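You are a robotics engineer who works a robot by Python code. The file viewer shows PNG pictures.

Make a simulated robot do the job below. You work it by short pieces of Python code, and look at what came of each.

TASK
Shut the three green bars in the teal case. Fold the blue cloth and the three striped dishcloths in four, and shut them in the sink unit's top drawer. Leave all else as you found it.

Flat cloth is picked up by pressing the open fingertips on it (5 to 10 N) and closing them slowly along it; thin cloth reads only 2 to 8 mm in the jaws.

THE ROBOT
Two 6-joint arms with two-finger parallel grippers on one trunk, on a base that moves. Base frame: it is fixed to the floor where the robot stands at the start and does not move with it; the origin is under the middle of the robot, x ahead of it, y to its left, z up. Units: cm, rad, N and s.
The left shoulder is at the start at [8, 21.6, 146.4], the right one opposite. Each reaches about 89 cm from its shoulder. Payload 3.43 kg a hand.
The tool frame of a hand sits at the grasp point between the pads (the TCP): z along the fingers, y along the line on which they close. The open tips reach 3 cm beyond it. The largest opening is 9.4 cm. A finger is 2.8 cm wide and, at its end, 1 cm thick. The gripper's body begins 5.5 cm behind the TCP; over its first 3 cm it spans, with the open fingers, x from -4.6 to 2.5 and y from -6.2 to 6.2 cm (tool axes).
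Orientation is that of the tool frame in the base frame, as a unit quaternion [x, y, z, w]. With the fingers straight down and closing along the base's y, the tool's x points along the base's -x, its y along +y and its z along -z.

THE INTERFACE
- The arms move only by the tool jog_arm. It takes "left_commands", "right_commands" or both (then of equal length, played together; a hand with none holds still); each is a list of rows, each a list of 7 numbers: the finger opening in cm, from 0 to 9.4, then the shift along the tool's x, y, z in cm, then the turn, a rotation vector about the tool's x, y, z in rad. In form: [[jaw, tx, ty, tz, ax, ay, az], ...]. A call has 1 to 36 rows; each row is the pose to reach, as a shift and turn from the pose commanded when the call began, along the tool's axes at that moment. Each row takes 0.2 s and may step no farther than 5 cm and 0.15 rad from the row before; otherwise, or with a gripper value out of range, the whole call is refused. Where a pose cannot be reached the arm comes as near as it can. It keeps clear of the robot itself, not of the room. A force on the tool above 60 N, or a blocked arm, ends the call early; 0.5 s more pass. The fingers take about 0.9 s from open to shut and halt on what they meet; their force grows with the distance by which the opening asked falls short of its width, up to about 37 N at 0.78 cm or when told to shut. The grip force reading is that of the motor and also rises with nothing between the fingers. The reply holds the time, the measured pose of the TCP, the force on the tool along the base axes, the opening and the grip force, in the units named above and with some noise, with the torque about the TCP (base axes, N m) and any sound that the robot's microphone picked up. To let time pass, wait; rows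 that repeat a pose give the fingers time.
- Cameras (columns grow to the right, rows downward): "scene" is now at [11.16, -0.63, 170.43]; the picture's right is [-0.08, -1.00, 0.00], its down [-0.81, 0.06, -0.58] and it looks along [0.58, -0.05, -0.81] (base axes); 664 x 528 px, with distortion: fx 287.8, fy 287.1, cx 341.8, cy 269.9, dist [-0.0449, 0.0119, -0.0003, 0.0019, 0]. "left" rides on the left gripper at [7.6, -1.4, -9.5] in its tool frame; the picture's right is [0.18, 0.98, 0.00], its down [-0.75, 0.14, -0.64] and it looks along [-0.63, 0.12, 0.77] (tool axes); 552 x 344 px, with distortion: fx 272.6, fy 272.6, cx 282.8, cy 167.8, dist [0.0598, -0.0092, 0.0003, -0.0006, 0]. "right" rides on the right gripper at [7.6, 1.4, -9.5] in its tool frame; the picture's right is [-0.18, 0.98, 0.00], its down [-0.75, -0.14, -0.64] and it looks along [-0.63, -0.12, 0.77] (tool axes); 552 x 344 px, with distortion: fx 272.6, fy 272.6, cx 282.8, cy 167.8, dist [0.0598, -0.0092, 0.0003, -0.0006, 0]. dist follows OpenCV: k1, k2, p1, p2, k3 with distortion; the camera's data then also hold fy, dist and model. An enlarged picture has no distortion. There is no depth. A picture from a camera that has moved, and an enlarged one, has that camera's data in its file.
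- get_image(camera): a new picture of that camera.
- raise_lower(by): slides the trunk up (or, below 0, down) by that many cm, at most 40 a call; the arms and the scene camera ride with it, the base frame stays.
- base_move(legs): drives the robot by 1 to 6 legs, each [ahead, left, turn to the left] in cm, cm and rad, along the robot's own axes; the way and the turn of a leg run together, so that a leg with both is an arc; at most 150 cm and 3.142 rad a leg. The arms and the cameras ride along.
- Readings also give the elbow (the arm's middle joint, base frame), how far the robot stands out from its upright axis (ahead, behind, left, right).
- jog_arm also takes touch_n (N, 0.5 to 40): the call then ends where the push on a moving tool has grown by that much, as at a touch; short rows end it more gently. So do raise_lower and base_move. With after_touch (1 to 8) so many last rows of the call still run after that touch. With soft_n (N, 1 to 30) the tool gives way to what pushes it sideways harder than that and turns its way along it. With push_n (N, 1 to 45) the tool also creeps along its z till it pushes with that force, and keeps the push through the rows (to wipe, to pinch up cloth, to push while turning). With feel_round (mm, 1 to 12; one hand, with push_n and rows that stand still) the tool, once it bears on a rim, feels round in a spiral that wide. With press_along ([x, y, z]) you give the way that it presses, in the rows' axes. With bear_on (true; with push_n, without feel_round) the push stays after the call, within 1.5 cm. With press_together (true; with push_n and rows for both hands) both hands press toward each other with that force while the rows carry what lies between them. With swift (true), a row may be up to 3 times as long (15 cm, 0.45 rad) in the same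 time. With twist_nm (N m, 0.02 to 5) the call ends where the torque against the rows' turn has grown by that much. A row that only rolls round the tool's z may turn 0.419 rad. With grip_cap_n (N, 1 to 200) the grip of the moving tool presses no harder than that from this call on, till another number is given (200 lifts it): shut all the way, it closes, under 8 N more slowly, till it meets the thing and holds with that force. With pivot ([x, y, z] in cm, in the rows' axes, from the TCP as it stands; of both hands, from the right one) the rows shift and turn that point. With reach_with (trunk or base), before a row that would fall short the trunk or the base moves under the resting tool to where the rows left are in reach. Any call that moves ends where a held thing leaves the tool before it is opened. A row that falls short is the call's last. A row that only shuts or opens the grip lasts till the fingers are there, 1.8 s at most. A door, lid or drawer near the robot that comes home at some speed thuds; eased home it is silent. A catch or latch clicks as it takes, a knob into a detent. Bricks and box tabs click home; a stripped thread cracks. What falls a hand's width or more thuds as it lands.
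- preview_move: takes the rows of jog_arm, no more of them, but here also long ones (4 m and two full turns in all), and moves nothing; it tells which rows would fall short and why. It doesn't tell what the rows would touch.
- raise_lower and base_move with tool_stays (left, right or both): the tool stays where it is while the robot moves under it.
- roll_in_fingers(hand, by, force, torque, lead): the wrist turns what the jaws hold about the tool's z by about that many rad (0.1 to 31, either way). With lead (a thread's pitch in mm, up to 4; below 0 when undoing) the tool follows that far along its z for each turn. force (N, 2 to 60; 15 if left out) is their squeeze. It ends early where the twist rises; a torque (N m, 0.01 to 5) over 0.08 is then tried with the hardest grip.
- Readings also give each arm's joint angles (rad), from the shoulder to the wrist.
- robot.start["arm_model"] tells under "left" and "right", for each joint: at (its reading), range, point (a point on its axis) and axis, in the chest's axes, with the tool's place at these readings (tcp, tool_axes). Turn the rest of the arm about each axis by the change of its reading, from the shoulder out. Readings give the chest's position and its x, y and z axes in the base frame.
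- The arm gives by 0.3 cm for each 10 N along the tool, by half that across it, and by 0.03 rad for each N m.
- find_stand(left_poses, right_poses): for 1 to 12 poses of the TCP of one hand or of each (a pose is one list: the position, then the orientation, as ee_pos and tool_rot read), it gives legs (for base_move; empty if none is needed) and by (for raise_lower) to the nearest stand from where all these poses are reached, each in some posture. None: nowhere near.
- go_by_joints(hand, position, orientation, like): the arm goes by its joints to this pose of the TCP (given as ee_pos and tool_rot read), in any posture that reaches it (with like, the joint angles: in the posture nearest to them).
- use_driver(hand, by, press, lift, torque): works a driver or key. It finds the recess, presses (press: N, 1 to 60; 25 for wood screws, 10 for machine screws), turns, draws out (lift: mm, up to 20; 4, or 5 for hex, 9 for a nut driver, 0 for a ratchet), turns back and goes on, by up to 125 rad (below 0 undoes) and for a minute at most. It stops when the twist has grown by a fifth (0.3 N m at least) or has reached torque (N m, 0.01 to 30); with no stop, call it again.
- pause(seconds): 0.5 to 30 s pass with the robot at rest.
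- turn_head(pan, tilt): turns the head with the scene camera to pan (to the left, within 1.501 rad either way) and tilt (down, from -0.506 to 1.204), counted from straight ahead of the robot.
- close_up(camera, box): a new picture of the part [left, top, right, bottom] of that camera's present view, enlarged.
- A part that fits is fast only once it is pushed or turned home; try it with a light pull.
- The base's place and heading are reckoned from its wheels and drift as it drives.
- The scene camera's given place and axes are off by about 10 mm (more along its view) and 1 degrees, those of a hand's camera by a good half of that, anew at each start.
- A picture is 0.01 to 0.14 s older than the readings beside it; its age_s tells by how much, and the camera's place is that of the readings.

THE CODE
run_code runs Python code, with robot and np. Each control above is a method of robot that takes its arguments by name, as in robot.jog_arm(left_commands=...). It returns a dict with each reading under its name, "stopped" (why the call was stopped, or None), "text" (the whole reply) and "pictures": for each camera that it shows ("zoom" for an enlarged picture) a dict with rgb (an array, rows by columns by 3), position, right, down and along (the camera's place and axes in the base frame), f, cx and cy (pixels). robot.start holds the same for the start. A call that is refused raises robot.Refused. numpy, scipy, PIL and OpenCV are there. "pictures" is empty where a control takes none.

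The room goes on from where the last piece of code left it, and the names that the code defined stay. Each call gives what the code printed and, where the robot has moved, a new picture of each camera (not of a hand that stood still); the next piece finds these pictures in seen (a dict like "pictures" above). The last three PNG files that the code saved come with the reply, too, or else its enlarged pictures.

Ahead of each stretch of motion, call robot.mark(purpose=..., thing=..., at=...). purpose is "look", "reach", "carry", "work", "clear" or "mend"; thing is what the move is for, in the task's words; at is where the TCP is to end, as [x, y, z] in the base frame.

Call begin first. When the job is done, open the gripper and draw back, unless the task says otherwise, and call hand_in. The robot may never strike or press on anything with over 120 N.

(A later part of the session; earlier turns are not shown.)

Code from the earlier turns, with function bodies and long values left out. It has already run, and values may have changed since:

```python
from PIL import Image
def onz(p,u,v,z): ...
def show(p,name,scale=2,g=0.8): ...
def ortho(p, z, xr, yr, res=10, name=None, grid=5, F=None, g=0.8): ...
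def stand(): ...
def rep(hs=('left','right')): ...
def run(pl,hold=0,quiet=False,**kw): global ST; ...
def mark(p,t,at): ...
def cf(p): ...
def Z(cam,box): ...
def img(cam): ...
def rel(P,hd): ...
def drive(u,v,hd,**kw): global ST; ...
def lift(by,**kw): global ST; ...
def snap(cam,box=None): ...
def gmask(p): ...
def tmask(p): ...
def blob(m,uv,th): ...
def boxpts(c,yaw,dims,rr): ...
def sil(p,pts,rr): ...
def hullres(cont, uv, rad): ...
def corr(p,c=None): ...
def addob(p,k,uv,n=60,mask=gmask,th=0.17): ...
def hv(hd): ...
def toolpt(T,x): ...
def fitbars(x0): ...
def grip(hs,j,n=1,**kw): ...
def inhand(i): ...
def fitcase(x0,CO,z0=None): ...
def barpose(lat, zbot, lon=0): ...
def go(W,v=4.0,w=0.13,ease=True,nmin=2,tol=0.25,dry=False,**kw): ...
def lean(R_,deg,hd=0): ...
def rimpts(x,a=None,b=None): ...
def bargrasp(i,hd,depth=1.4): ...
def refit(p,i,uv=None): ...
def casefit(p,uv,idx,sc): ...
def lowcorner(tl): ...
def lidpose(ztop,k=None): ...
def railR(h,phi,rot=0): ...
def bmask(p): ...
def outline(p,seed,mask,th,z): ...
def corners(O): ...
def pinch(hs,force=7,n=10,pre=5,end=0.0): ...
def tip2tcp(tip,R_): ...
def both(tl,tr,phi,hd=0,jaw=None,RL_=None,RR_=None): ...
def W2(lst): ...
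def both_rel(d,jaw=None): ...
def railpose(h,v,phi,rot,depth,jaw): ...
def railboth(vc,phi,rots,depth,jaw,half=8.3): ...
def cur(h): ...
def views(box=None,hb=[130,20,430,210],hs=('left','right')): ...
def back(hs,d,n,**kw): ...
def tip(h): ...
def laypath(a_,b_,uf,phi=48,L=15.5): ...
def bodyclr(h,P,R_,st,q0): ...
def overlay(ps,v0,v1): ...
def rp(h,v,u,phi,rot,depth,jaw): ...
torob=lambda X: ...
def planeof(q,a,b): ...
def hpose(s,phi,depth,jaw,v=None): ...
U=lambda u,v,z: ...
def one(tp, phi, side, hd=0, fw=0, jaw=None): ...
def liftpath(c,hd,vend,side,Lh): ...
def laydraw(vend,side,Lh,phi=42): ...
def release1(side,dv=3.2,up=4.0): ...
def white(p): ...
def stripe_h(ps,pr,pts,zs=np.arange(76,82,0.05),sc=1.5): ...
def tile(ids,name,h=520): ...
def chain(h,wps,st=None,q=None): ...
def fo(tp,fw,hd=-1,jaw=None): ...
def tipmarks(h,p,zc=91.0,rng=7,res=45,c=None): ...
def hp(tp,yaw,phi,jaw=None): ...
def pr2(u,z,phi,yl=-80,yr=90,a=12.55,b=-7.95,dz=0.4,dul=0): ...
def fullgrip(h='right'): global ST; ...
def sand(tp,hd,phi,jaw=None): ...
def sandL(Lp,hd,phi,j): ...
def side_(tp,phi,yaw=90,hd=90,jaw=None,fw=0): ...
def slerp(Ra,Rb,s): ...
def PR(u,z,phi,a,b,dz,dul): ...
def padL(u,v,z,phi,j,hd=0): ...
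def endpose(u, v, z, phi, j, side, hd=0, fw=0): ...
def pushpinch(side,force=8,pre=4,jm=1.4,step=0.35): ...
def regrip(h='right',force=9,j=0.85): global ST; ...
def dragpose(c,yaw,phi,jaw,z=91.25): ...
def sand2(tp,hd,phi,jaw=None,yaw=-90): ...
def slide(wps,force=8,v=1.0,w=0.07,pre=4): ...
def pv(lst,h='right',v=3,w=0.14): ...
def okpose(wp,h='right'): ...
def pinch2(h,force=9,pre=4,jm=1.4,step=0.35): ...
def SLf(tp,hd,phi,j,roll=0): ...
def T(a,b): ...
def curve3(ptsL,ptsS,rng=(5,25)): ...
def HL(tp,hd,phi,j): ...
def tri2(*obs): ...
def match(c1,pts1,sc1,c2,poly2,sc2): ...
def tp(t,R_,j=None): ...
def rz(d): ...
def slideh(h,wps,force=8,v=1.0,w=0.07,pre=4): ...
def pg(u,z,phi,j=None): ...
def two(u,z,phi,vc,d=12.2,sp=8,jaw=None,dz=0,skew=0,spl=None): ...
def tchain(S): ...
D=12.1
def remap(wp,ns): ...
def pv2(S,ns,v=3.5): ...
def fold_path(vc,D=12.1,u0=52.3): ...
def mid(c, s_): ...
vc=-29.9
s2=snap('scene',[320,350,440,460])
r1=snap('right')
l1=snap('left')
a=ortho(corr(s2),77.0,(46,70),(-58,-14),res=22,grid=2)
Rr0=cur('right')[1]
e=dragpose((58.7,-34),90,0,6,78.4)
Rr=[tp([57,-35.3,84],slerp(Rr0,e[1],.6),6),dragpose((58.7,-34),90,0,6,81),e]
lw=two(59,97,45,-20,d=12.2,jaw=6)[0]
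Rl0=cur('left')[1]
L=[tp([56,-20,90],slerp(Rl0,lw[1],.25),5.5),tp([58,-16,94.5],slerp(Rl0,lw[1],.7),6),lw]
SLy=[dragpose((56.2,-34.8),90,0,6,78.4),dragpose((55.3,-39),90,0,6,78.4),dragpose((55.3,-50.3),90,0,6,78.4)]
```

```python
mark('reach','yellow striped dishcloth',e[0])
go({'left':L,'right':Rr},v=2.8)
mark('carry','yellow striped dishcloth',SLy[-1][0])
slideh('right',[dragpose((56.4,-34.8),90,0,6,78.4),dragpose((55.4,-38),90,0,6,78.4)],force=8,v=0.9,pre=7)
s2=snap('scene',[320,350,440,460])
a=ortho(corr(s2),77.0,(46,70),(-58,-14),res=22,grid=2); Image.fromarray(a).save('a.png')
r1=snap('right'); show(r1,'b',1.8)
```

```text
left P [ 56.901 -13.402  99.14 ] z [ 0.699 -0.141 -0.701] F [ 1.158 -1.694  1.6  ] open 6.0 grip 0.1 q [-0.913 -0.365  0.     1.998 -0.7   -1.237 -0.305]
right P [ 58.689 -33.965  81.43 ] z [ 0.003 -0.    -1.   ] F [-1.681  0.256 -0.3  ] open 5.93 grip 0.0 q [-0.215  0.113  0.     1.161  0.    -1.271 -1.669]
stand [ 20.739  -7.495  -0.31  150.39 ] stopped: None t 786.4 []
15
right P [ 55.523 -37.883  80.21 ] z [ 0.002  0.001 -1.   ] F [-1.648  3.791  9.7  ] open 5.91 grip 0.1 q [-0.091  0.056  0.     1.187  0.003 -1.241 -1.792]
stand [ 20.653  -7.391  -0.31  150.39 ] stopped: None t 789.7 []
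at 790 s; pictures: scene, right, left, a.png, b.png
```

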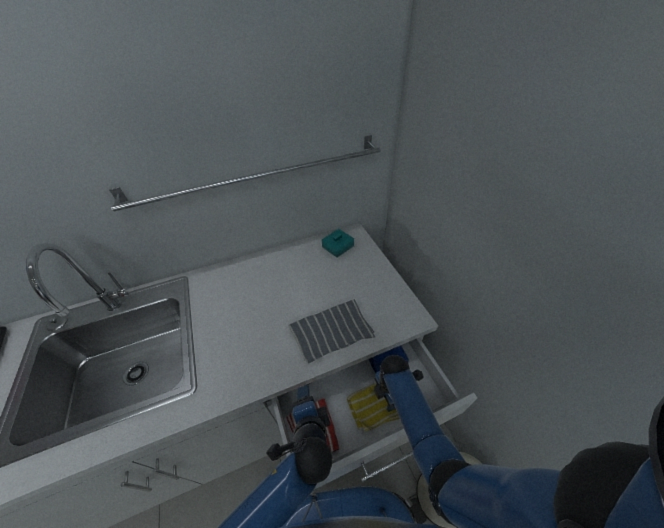

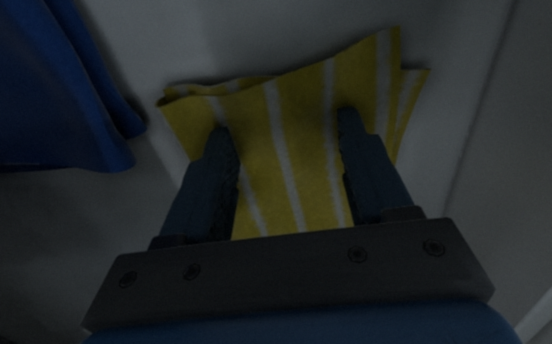

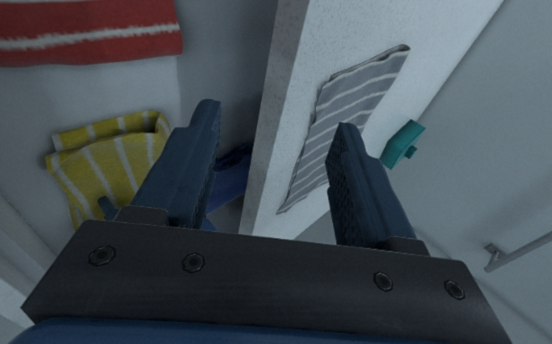

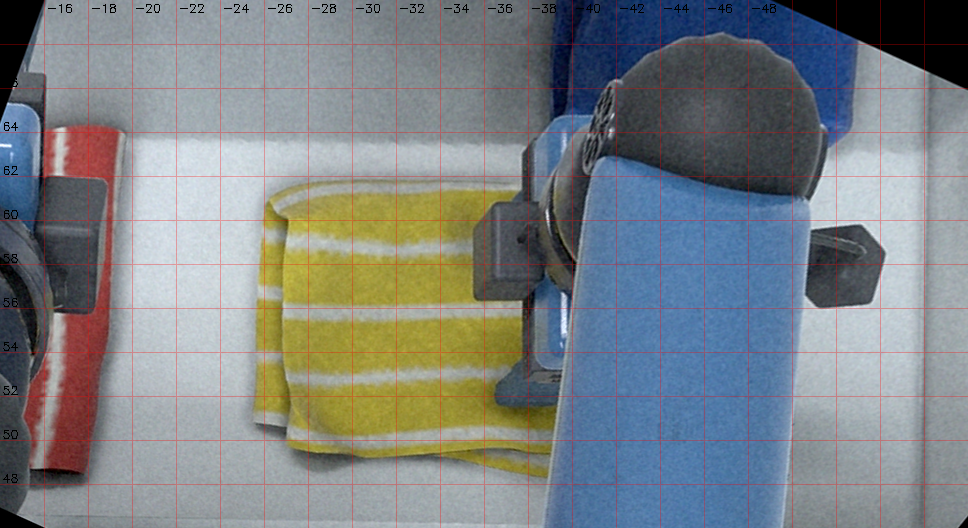

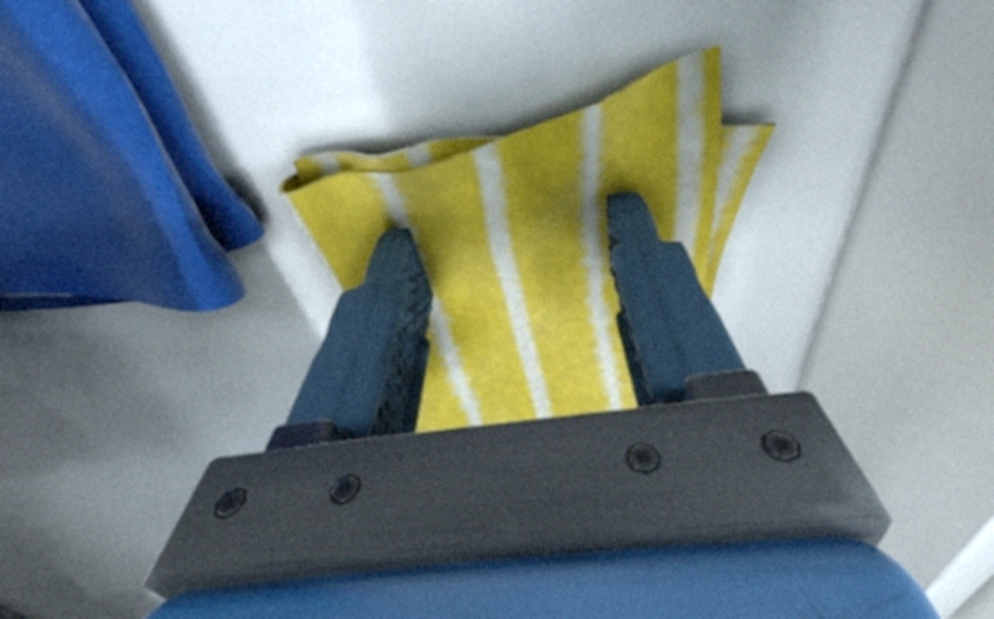

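```python
z=tip('right')[2]
slideh('right',[dragpose((55.3,-50.6),90,0,6,z)],force=8,v=1.2,pre=1)
s2=snap('scene',[275,285,400,385])
a=ortho(corr(s2),91.2,(62,92),(-46,-10),res=22,grid=2); Image.fromarray(a).save('a.png')
r1=snap('right'); show(r1,'b',1.8)
```

```text
14
right P [ 55.254 -50.618  80.21 ] z [ 0.003 -0.    -1.   ] F [-1.999  4.148  7.8  ] open 5.91 grip 0.1 q [ 0.234  0.202  0.     0.997  0.002 -1.199 -2.117]
stand [ 20.63   -7.347  -0.31  150.39 ] stopped: None t 792.9 []
at 793 s; pictures: scene, right, a.png, b.png
```

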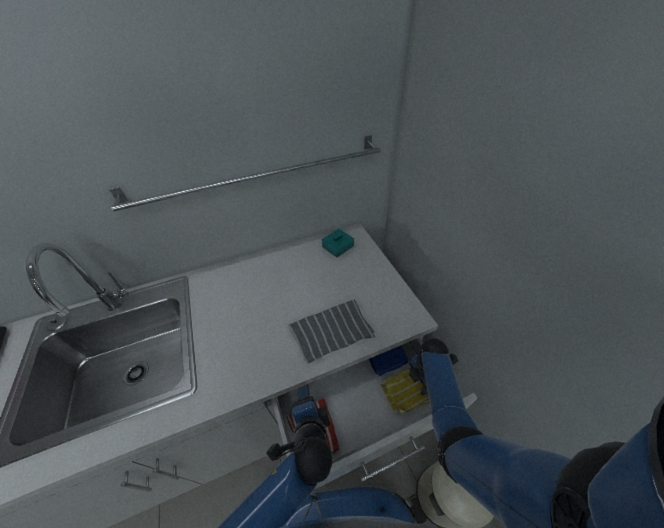

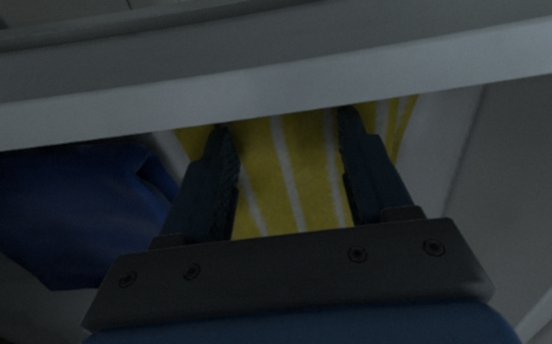

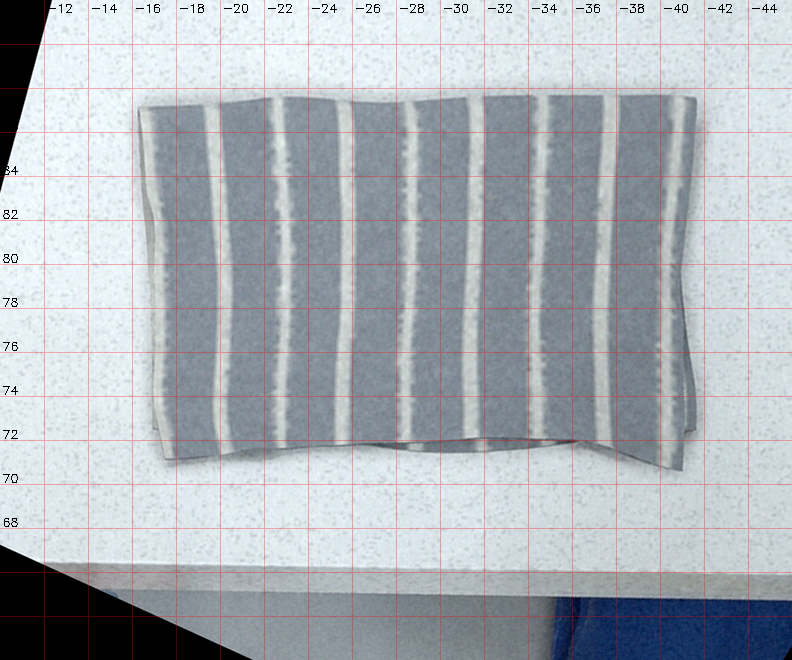

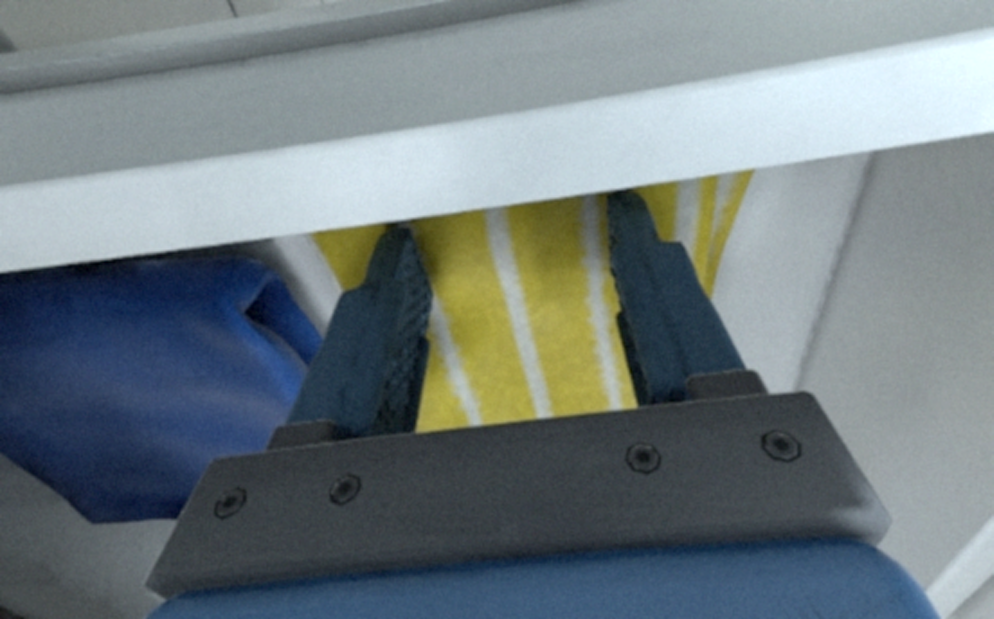

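```python
Rr=[dragpose((55.3,-50.4),90,0,6,83),dragpose((57,-46),75,0,7,93),dragpose((66,-38),40,0,8.5,98),dragpose((77,-30.3),8,0,9,96.5),dragpose((79.5,-28.9),3,0,9,93.5),dragpose((79.5,-28.9),3,0,9,91.6)]
pl=go({'right':Rr},v=3.8,dry=True)
SLg=[dragpose((79.5,-28),33,0,9,91.6),dragpose((79.0,-27),63,0,9,91.6),dragpose((77.8,-26.2),87,0,9,91.6),dragpose((75.7,-26),90,0,9,91.6)]
chain('right',[Rr[-1]]+SLg,q=np.array([0,.6,0,.8,0,-1.4,0]))
```

```text
right n 18 err 0.00 row 14 wrist min -1.85 max -1.24 elbow 0.49..1.69 q end [-0.334  0.795  0.     0.486  0.    -1.282 -0.028]
right rows 18 ik err 0.00 max dq 0.26 q end [-0.334  0.795  0.     0.486  0.    -1.282 -0.028] elbow [ 50.128 -29.622 127.691] arm low over counter 115.1 cam low 90.6
every row is in reach
[ 79.5 -28.9  94.6] err 0.00 [-0.33  0.8   0.    0.49  0.   -1.28 -0.03]
[ 79.5 -28.   94.6] err 0.00 [-0.35  0.8   0.    0.48  0.   -1.28 -0.54]
[ 79.  -27.   94.6] err 0.00 [-0.37  0.76  0.    0.56  0.   -1.32 -1.04]
[ 77.8 -26.2  94.6] err 0.00 [-0.38  0.69  0.    0.7   0.   -1.38 -1.45]
[ 75.7 -26.   94.6] err 0.00 [-0.39  0.58  0.    0.88  0.   -1.46 -1.49]
at 793 s; pictures: scene
```

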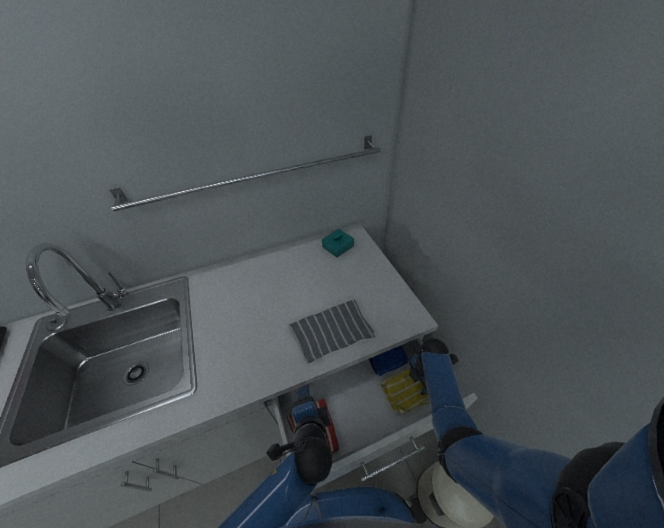

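```python
Rr=[dragpose((55.3,-50.4),90,0,6,83),dragpose((57,-46),75,0,7,93),dragpose((66,-38),40,0,8.5,98),dragpose((76,-30.3),8,0,9,96.5),dragpose((78.4,-28.9),3,0,9,93.5),dragpose((78.4,-28.9),3,0,9,91.6)]
mark('reach','grey striped dishcloth',Rr[-1][0])
go({'right':Rr},v=3.8)
SLg=[dragpose((78.6,-28.5),33,0,9,91.6),dragpose((78.5,-28),63,0,9,91.6),dragpose((77.6,-27.3),87,0,9,91.6),dragpose((75.9,-27.1),90,0,9,91.6)]
mark('work','grey striped dishcloth',SLg[-1][0])
slideh('right',SLg,force=8,v=1.0,w=0.07,pre=4)
s2=snap('scene',[275,285,400,410])
a=ortho(corr(s2),91.2,(60,92),(-46,-10),res=22,grid=2); Image.fromarray(a).save('a.png')
l1=snap('left'); show(l1,'b',1.8)
s3=snap('scene',[360,335,470,440]); show(s3,'c',1.3)
```

```text
right P [ 78.473 -28.984  94.25 ] z [-0.    -0.004 -1.   ] F [-2.091  0.217  2.1  ] open 9.02 grip 0.0 q [-0.337  0.719  0.     0.621 -0.003 -1.34  -0.021]
stand [ 20.684  -7.456  -0.31  150.39 ] stopped: None t 797.1 []
31
right P [ 75.991 -27.15   94.21 ] z [ 0.002  0.001 -1.   ] F [-0.686  0.812  8.   ] open 8.99 grip 0.1 q [-0.368  0.593  0.     0.848  0.002 -1.44  -1.506]
stand [ 20.605  -7.444  -0.31  150.4  ] stopped: None t 803.6 []
at 804 s; pictures: scene, right, a.png, b.png, c.png
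```

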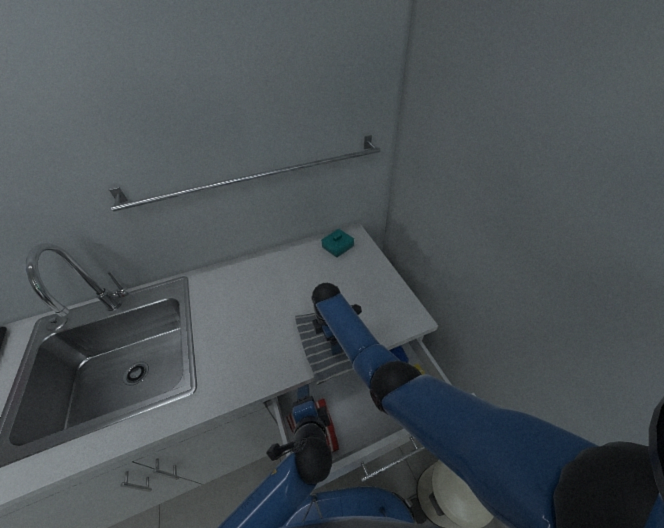

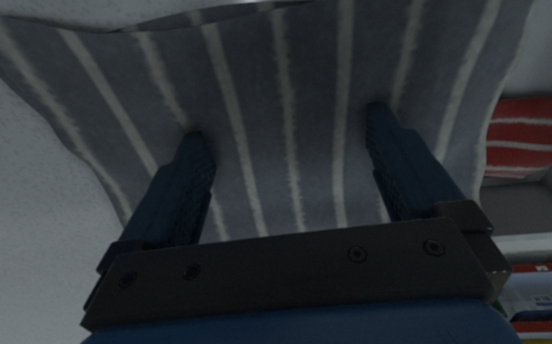

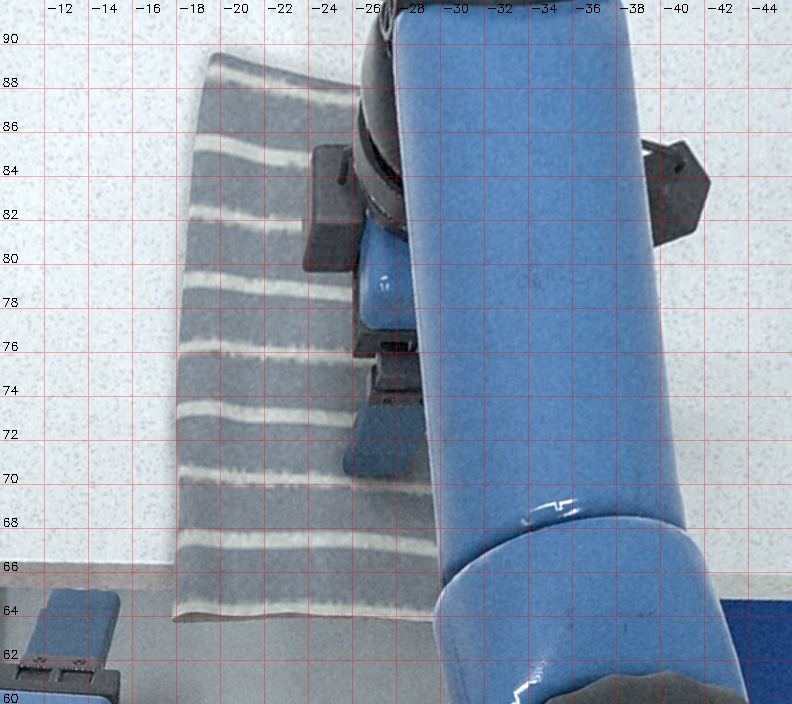

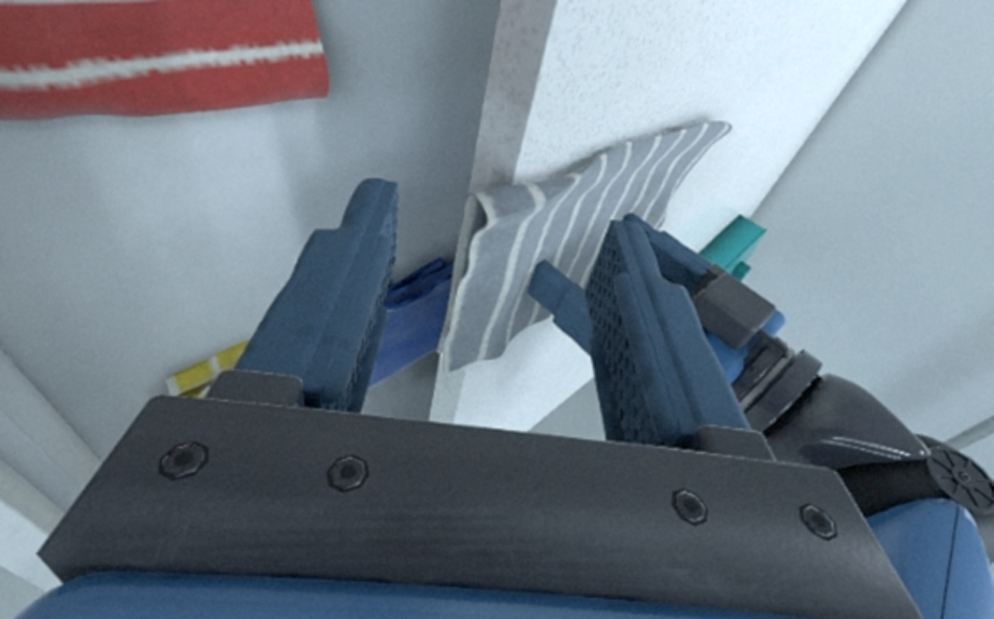

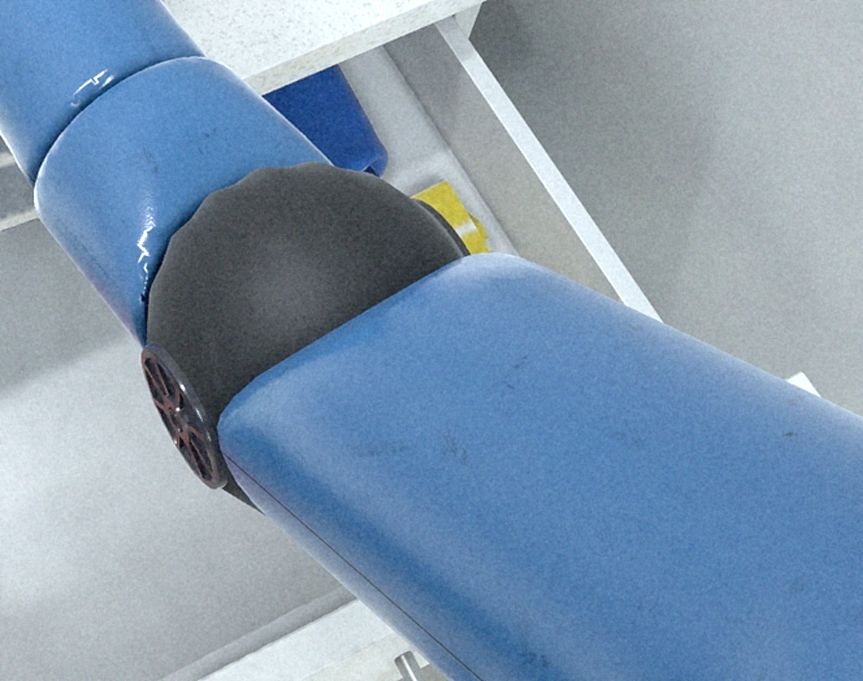

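```python
vc=-25.7
pre=two(61.0,92.0,65,vc,d=12.4,jaw=6.4); Rr0=cur('right')[1]; Rl0=cur('left')[1]
Rr=[dragpose((75.9,-27.1),90,0,9,93),tp([73,-28.5,97.5],slerp(Rr0,pre[1][1],.3),8),tp([65,-31,97.5],slerp(Rr0,pre[1][1],.75),6.6),tp([61.3,-31.9,94.5],slerp(Rr0,pre[1][1],.95),6.4),pre[1]]
tl=tip('left'); t1=pre[0][0]+3*pre[0][1][:,2]
L=[tp(tl+(t1-tl)*s_,slerp(Rl0,pre[0][1],s_),6+.4*s_) for s_ in (.03,.2,.55,.85)]+[pre[0]]
pl=go({'left':L,'right':Rr},v=3.5,w=0.12,dry=True)
mark('reach','grey striped dishcloth',pre[1][0])
go({'left':L,'right':Rr},v=3.5,w=0.12)
s2=snap('scene',[275,290,395,410]); show(s2,'b',1.4)
l1=snap('left'); show(l1,'a',1.8)
r1=snap('right'); show(r1,'c',1.8)
```

```text
left n 13 err 0.00 row 5 wrist min -1.24 max -1.15 elbow 1.46..1.99 q end [-1.072 -0.161  0.     1.456 -1.213 -1.151  0.188]
right n 13 err 0.00 row 2 wrist min -1.57 max -0.40 elbow 0.89..1.90 q end [-0.054 -0.382  0.     1.63   1.218 -0.395 -2.876]
left rows 13 ik err 0.00 max dq 0.09 q end [-1.072 -0.161  0.     1.456 -1.213 -1.151  0.188] elbow [ 34.359  12.796 114.053] arm low over counter None cam low 96.8
right rows 13 ik err 0.00 max dq 0.38 q end [-0.054 -0.382  0.     1.63   1.218 -0.395 -2.876] elbow [ 11.899 -27.875 115.4  ] arm low over counter 115.6 cam low 96.8
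every row is in reach
left P [ 58.364 -19.016  93.27 ] z [ 0.899 -0.139 -0.416] F [0.423 1.453 1.3  ] open 6.3 grip 0.0 q [-1.075 -0.164  0.     1.457 -1.218 -1.155  0.194]
right P [ 58.2   -32.454  92.94 ] z [ 0.894  0.147 -0.424] F [-1.279  5.556  1.5  ] open 6.3 grip 0.1 q [-0.04  -0.382  0.     1.623  1.229 -0.415 -2.901]
stand [ 20.712  -7.471  -0.31  150.39 ] stopped: None t 806.7 []
at 807 s; pictures: scene, right, left, b.png, a.png, c.png
```

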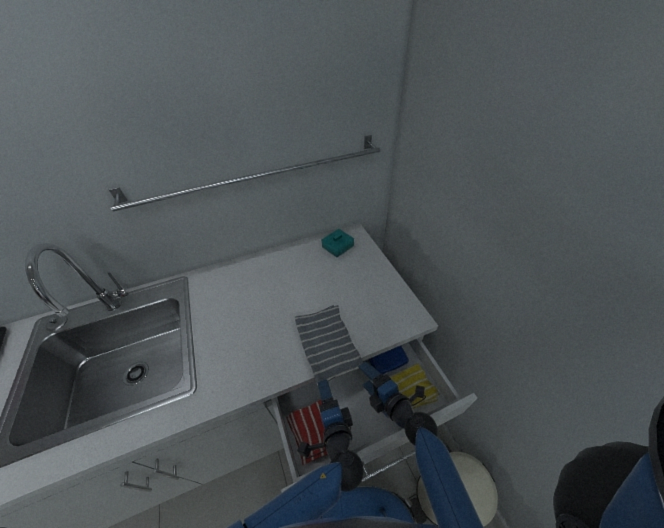

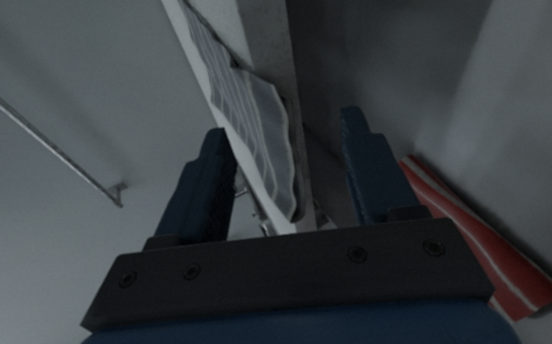

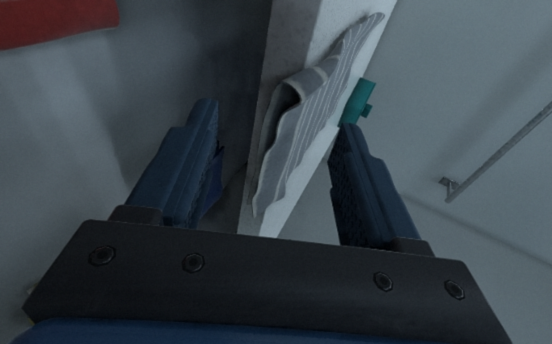

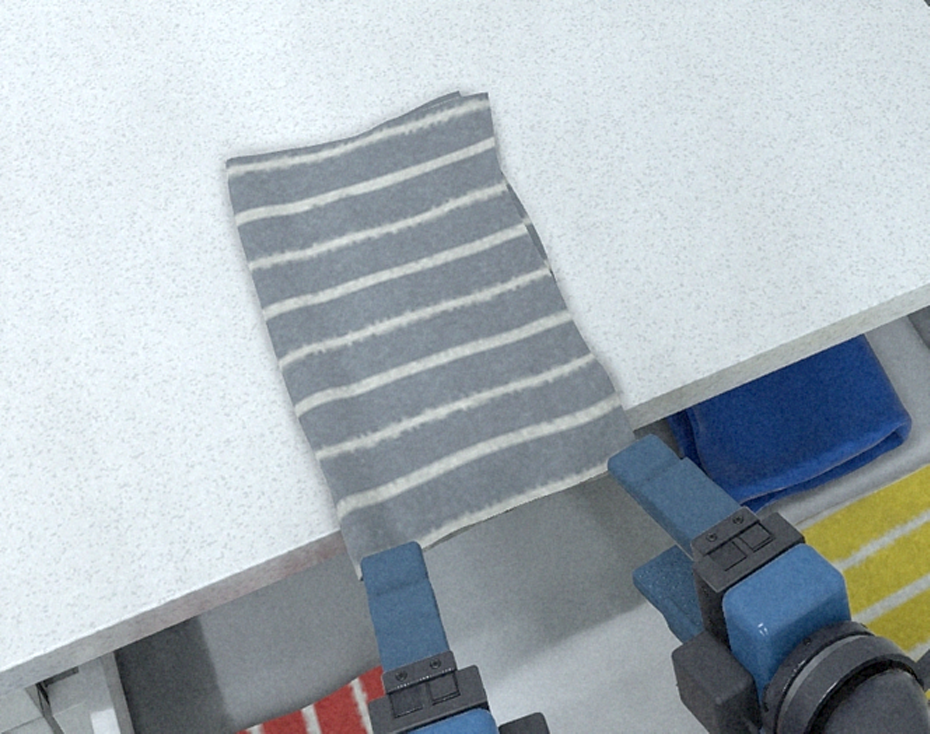

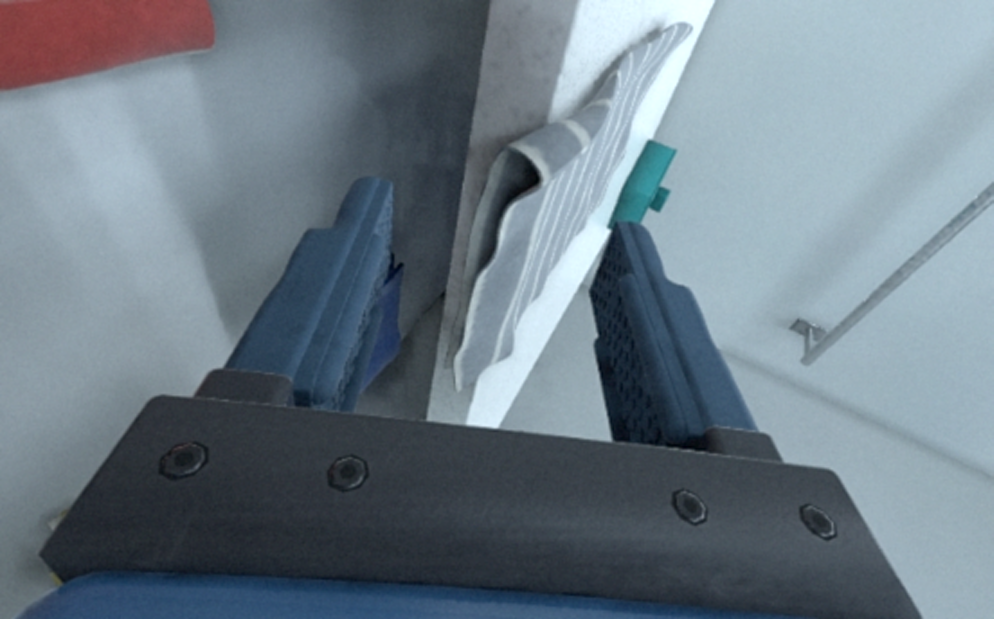

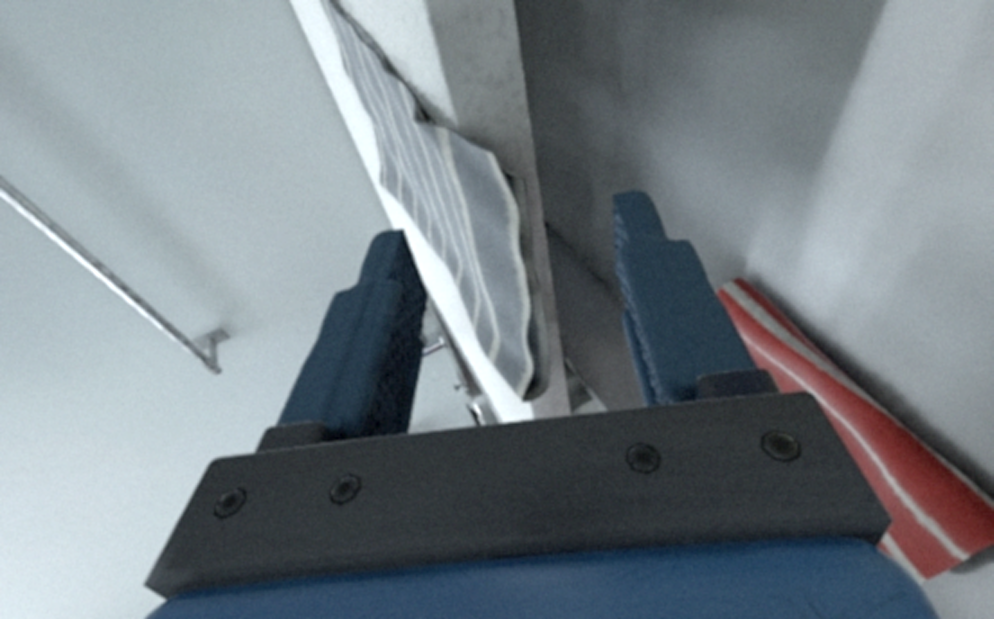

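```python
cl=corr(l1); cr=corr(r1); cs=corr(s2)
print('bottom right',tri2((cr,523/1.8,178/1.8),(cl,446/1.8,366/1.8)))
print('top right',tri2((cr,495/1.8,154/1.8),(cl,459/1.8,391/1.8)))
print('crease',tri2((cs,360/1.4,580/1.4),(cl,510/1.8,147/1.8)),tri2((cr,533/1.8,401/1.8),(cl,512/1.8,147/1.8)))
match(cl,[(490,170),(475,230),(465,290),(540,185)],1.8,cr,[(523,178),(532,240),(543,300),(549,360),(547,390),(533,401),(524,398)],1.8)
for c,pts in ((cl,[(547,120),(578,10)]),(cr,[(455,115),(428,10)])):
    for x,y in pts: print('edge',onz(c,x/1.8,y/1.8,90.82))
for x,y in [(340,527),(623,409),(100,630),(900,297)]: print(onz(cs,x/1.4,y/1.4,90.9))
S=[two(63,91.3,64,vc,d=12.4,jaw=6.6),two(65.9,91.3,63,vc,d=12.4,jaw=6.6)]
pl=go(W2(S),v=1.8,dry=True)
```

```text
bottom right (array([ 64.391, -31.94 ,  89.587]), 0.08187760351890702)
top right (array([ 64.291, -33.414,  90.579]), 0.14057867624643913)
crease (array([ 63.724, -17.979,  90.824]), 0.03485979949517568) (array([ 63.786, -17.981,  91.151]), 0.2799610726862846)
(490, 170) [([64.0, -19.3, 90.2], [548.0, 378.0], 0.01)]
(475, 230) [([63.2, -21.3, 90.4], [548.0, 368.0], 0.01)]
(465, 290) [([62.0, -23.0, 90.9], [548.0, 372.0], 0.01)]
(540, 185) [([63.8, -18.9, 92.0], [524.0, 398.0], 0.08)]
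edge [ 67.111 -18.442  90.82 ]
edge [ 67.321 -14.89   90.82 ]
edge [ 66.579 -34.065  90.82 ]
edge [ 66.511 -37.504  90.82 ]
[ 66.564 -17.98   90.9  ]
[ 66.281 -33.578  90.9  ]
[66.651 -5.803 90.9  ]
[ 65.796 -50.264  90.9  ]
left n 4 err 0.00 row 0 wrist min -1.13 max -0.99 elbow 1.42..1.45 q end [-0.895 -0.124  0.     1.422 -1.187 -0.988  0.1  ]
right n 4 err 0.00 row 0 wrist min -0.40 max -0.38 elbow 1.54..1.61 q end [-0.11  -0.254  0.     1.538  1.012 -0.376 -2.645]
left rows 4 ik err 0.00 max dq 0.07 q end [-0.895 -0.124  0.     1.422 -1.187 -0.988  0.1  ] elbow [ 34.581  11.403 113.987] arm low over counter None cam low 96.3
right rows 4 ik err 0.00 max dq 0.10 q end [-0.11  -0.254  0.     1.538  1.012 -0.376 -2.645] elbow [ 16.339 -29.349 114.394] arm low over counter None cam low 96.3
every row is in reach
at 807 s; pictures: scene
```

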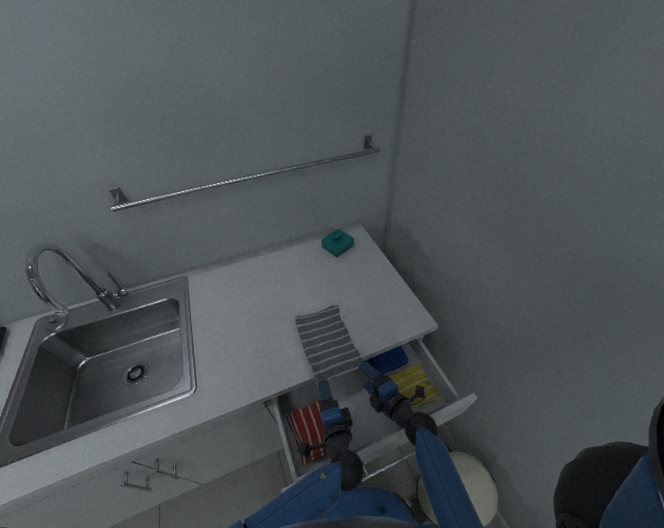

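```python
vc=-25.2
S=[two(63,91.3,64.5,vc,d=12.1,jaw=6.6),two(65.95,91.3,64,vc,d=12.1,jaw=6.6,skew=0.1)]
mark('reach','grey striped dishcloth',S[-1][1][0])
go(W2(S),v=1.8)
pl={h:dict(rows=np.array([[j,0,0,0,0,0,0] for j in (5,3.6,2.4,1.4,0)],float),P=[cur(h)[0]],R=[cur(h)[1]]) for h in ('left','right')}
run(pl)
s2=snap('scene',[285,300,395,410]); show(s2,'b',1.4)
l1=snap('left',[170,0,420,220]); show(l1,'a',1.6)
r1=snap('right',[150,0,400,220]); show(r1,'c',1.6)
```

```text
left P [ 63.406 -18.65   92.63 ] z [ 0.891 -0.139 -0.433] F [0.649 2.936 1.2  ] open 6.6 grip 0.1 q [-0.89  -0.131  0.     1.417 -1.216 -0.983  0.122]
right P [ 63.149 -31.639  92.6  ] z [ 0.891  0.139 -0.432] F [-2.71   6.785  2.9  ] open 6.6 grip 0.1 q [-0.138 -0.26   0.     1.529  1.075 -0.337 -2.697]
stand [ 20.681  -7.476  -0.31  150.39 ] stopped: None t 808.0 []
left P [ 63.341 -18.681  92.79 ] z [ 0.894 -0.14  -0.425] F [2.078 3.022 5.5  ] open 0.28 grip 36.5 q [-0.894 -0.131  0.     1.415 -1.225 -0.984  0.131]
right P [ 63.248 -31.654  92.89 ] z [ 0.895  0.138 -0.424] F [-1.704  5.418  5.8  ] open 0.28 grip 36.5 q [-0.136 -0.258  0.     1.531  1.084 -0.335 -2.705]
stand [ 20.571  -7.399  -0.31  150.41 ] stopped: None t 815.2 []
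at 815 s; pictures: scene, right, left, b.png, a.png, c.png
```

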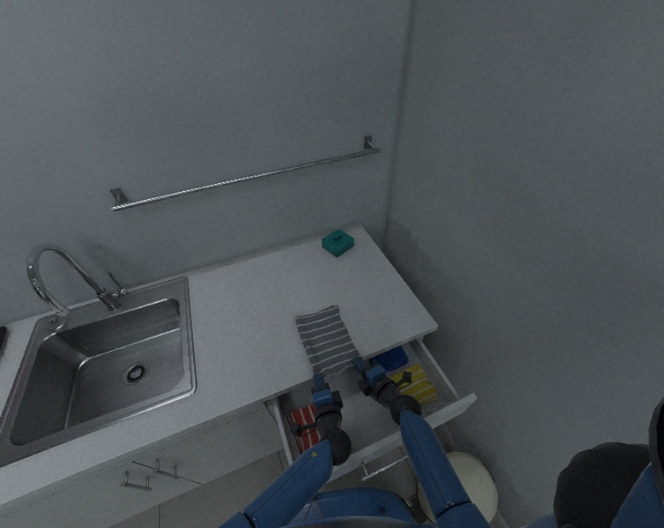

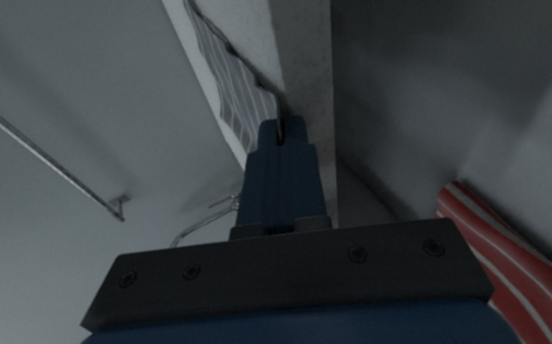

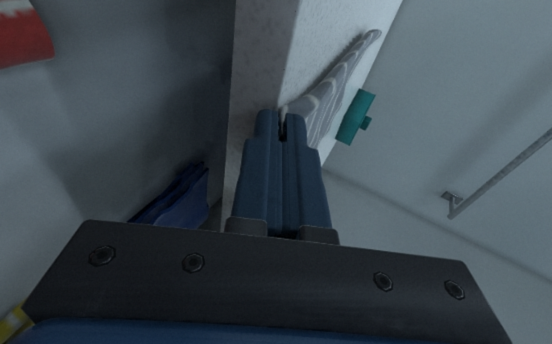

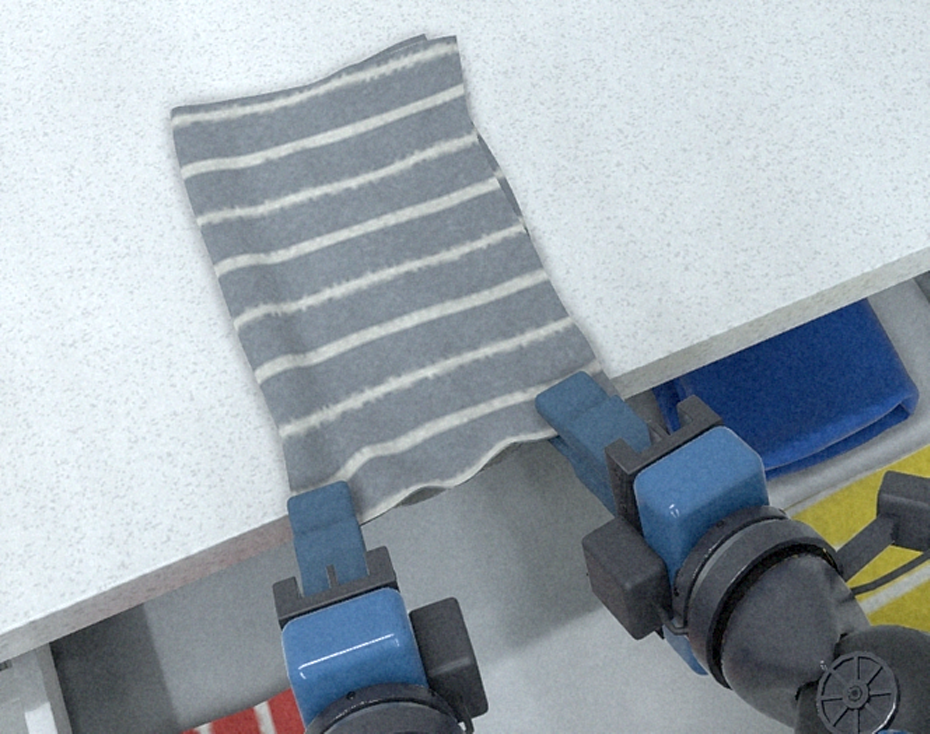

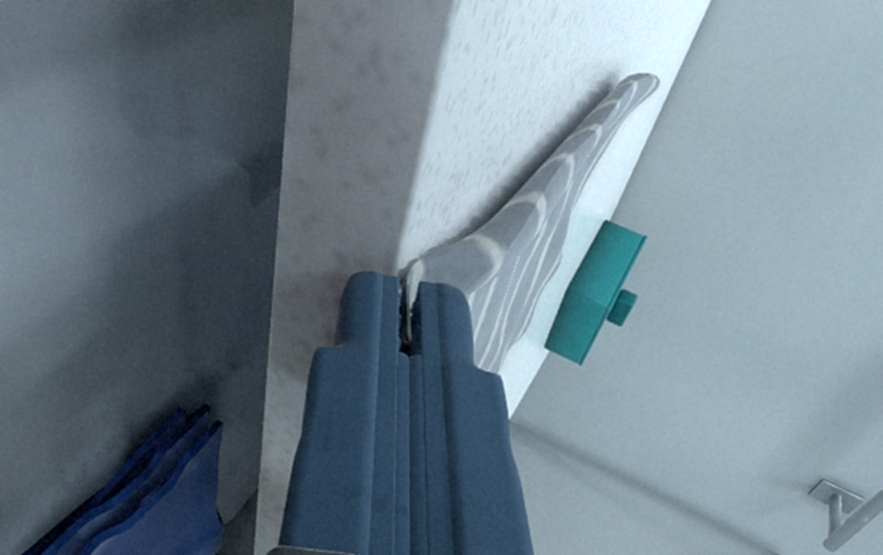

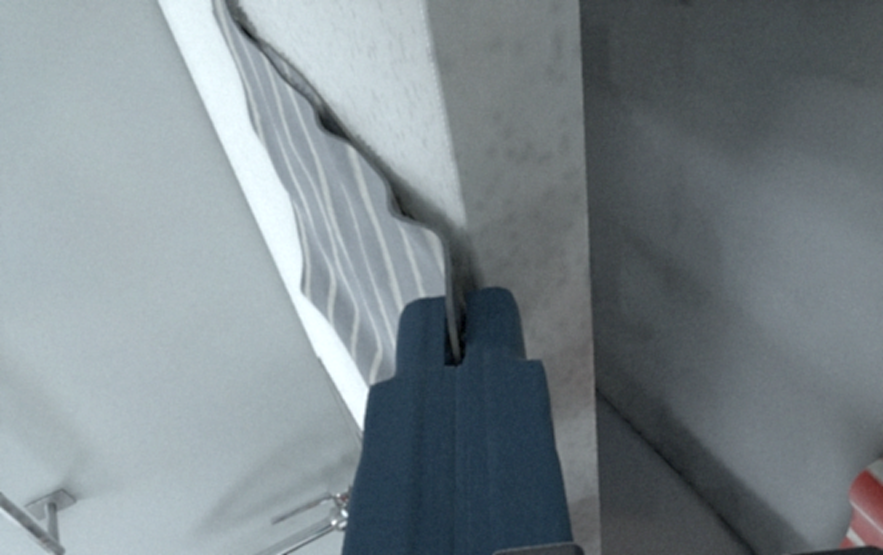

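```python
D=12.2
S=[two(66.5,94,59,-25.2,d=12.15),two(67.5,100,50,-25.2,d=D),two(68.3,108,42,-25.3,d=D),two(67.5,115.3,36,-25.8,d=D),two(62,114.3,31,-27,d=D),two(56.5,108.5,26,-28.6,d=D),two(52.2,101.2,22,-29.4,d=D)]
pl=go(W2(S),v=2.6,dry=True)
mark('carry','grey striped dishcloth',S[-1][1][0])
go(W2(S),v=2.6)
s2=snap('scene',[330,350,450,460]); show(s2,'b',1.5)
r1=snap('right'); l1=snap('left'); show(r1,'a',1.8); show(l1,'c',1.8)
```

```text
left n 21 err 0.00 row 9 wrist min -1.92 max -0.98 elbow 1.45..2.25 q end [-0.984 -0.069  0.     2.033 -0.327 -1.706 -0.391]
right n 21 err 0.00 row 20 wrist min -1.86 max -0.36 elbow 1.56..2.37 q end [ 0.057 -0.309  0.     2.249  0.266 -1.626 -1.907]
left rows 21 ik err 0.00 max dq 0.17 q end [-0.984 -0.069  0.     2.033 -0.327 -1.706 -0.391] elbow [ 35.063   9.552 114.019] arm low over counter None cam low 97.1
right rows 21 ik err 0.00 max dq 0.30 q end [ 0.057 -0.309  0.     2.249  0.266 -1.626 -1.907] elbow [ 14.599 -27.681 114.774] arm low over counter None cam low 97.2
every row is in reach
left P [ 51.245 -22.919 103.89 ] z [ 0.365 -0.137 -0.921] F [ 1.182 -2.203  1.   ] open 0.25 grip 36.6 q [-0.981 -0.068  0.     2.033 -0.321 -1.71  -0.393]
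right P [ 51.17  -35.977 103.74 ] z [ 0.367  0.138 -0.92 ] F [-2.231  1.958  1.1  ] open 0.25 grip 36.8 q [ 0.056 -0.311  0.     2.246  0.264 -1.625 -1.906]
stand [ 20.727  -7.503  -0.31  150.39 ] stopped: None t 819.8 []
at 820 s; pictures: scene, right, left, b.png, a.png, c.png
```

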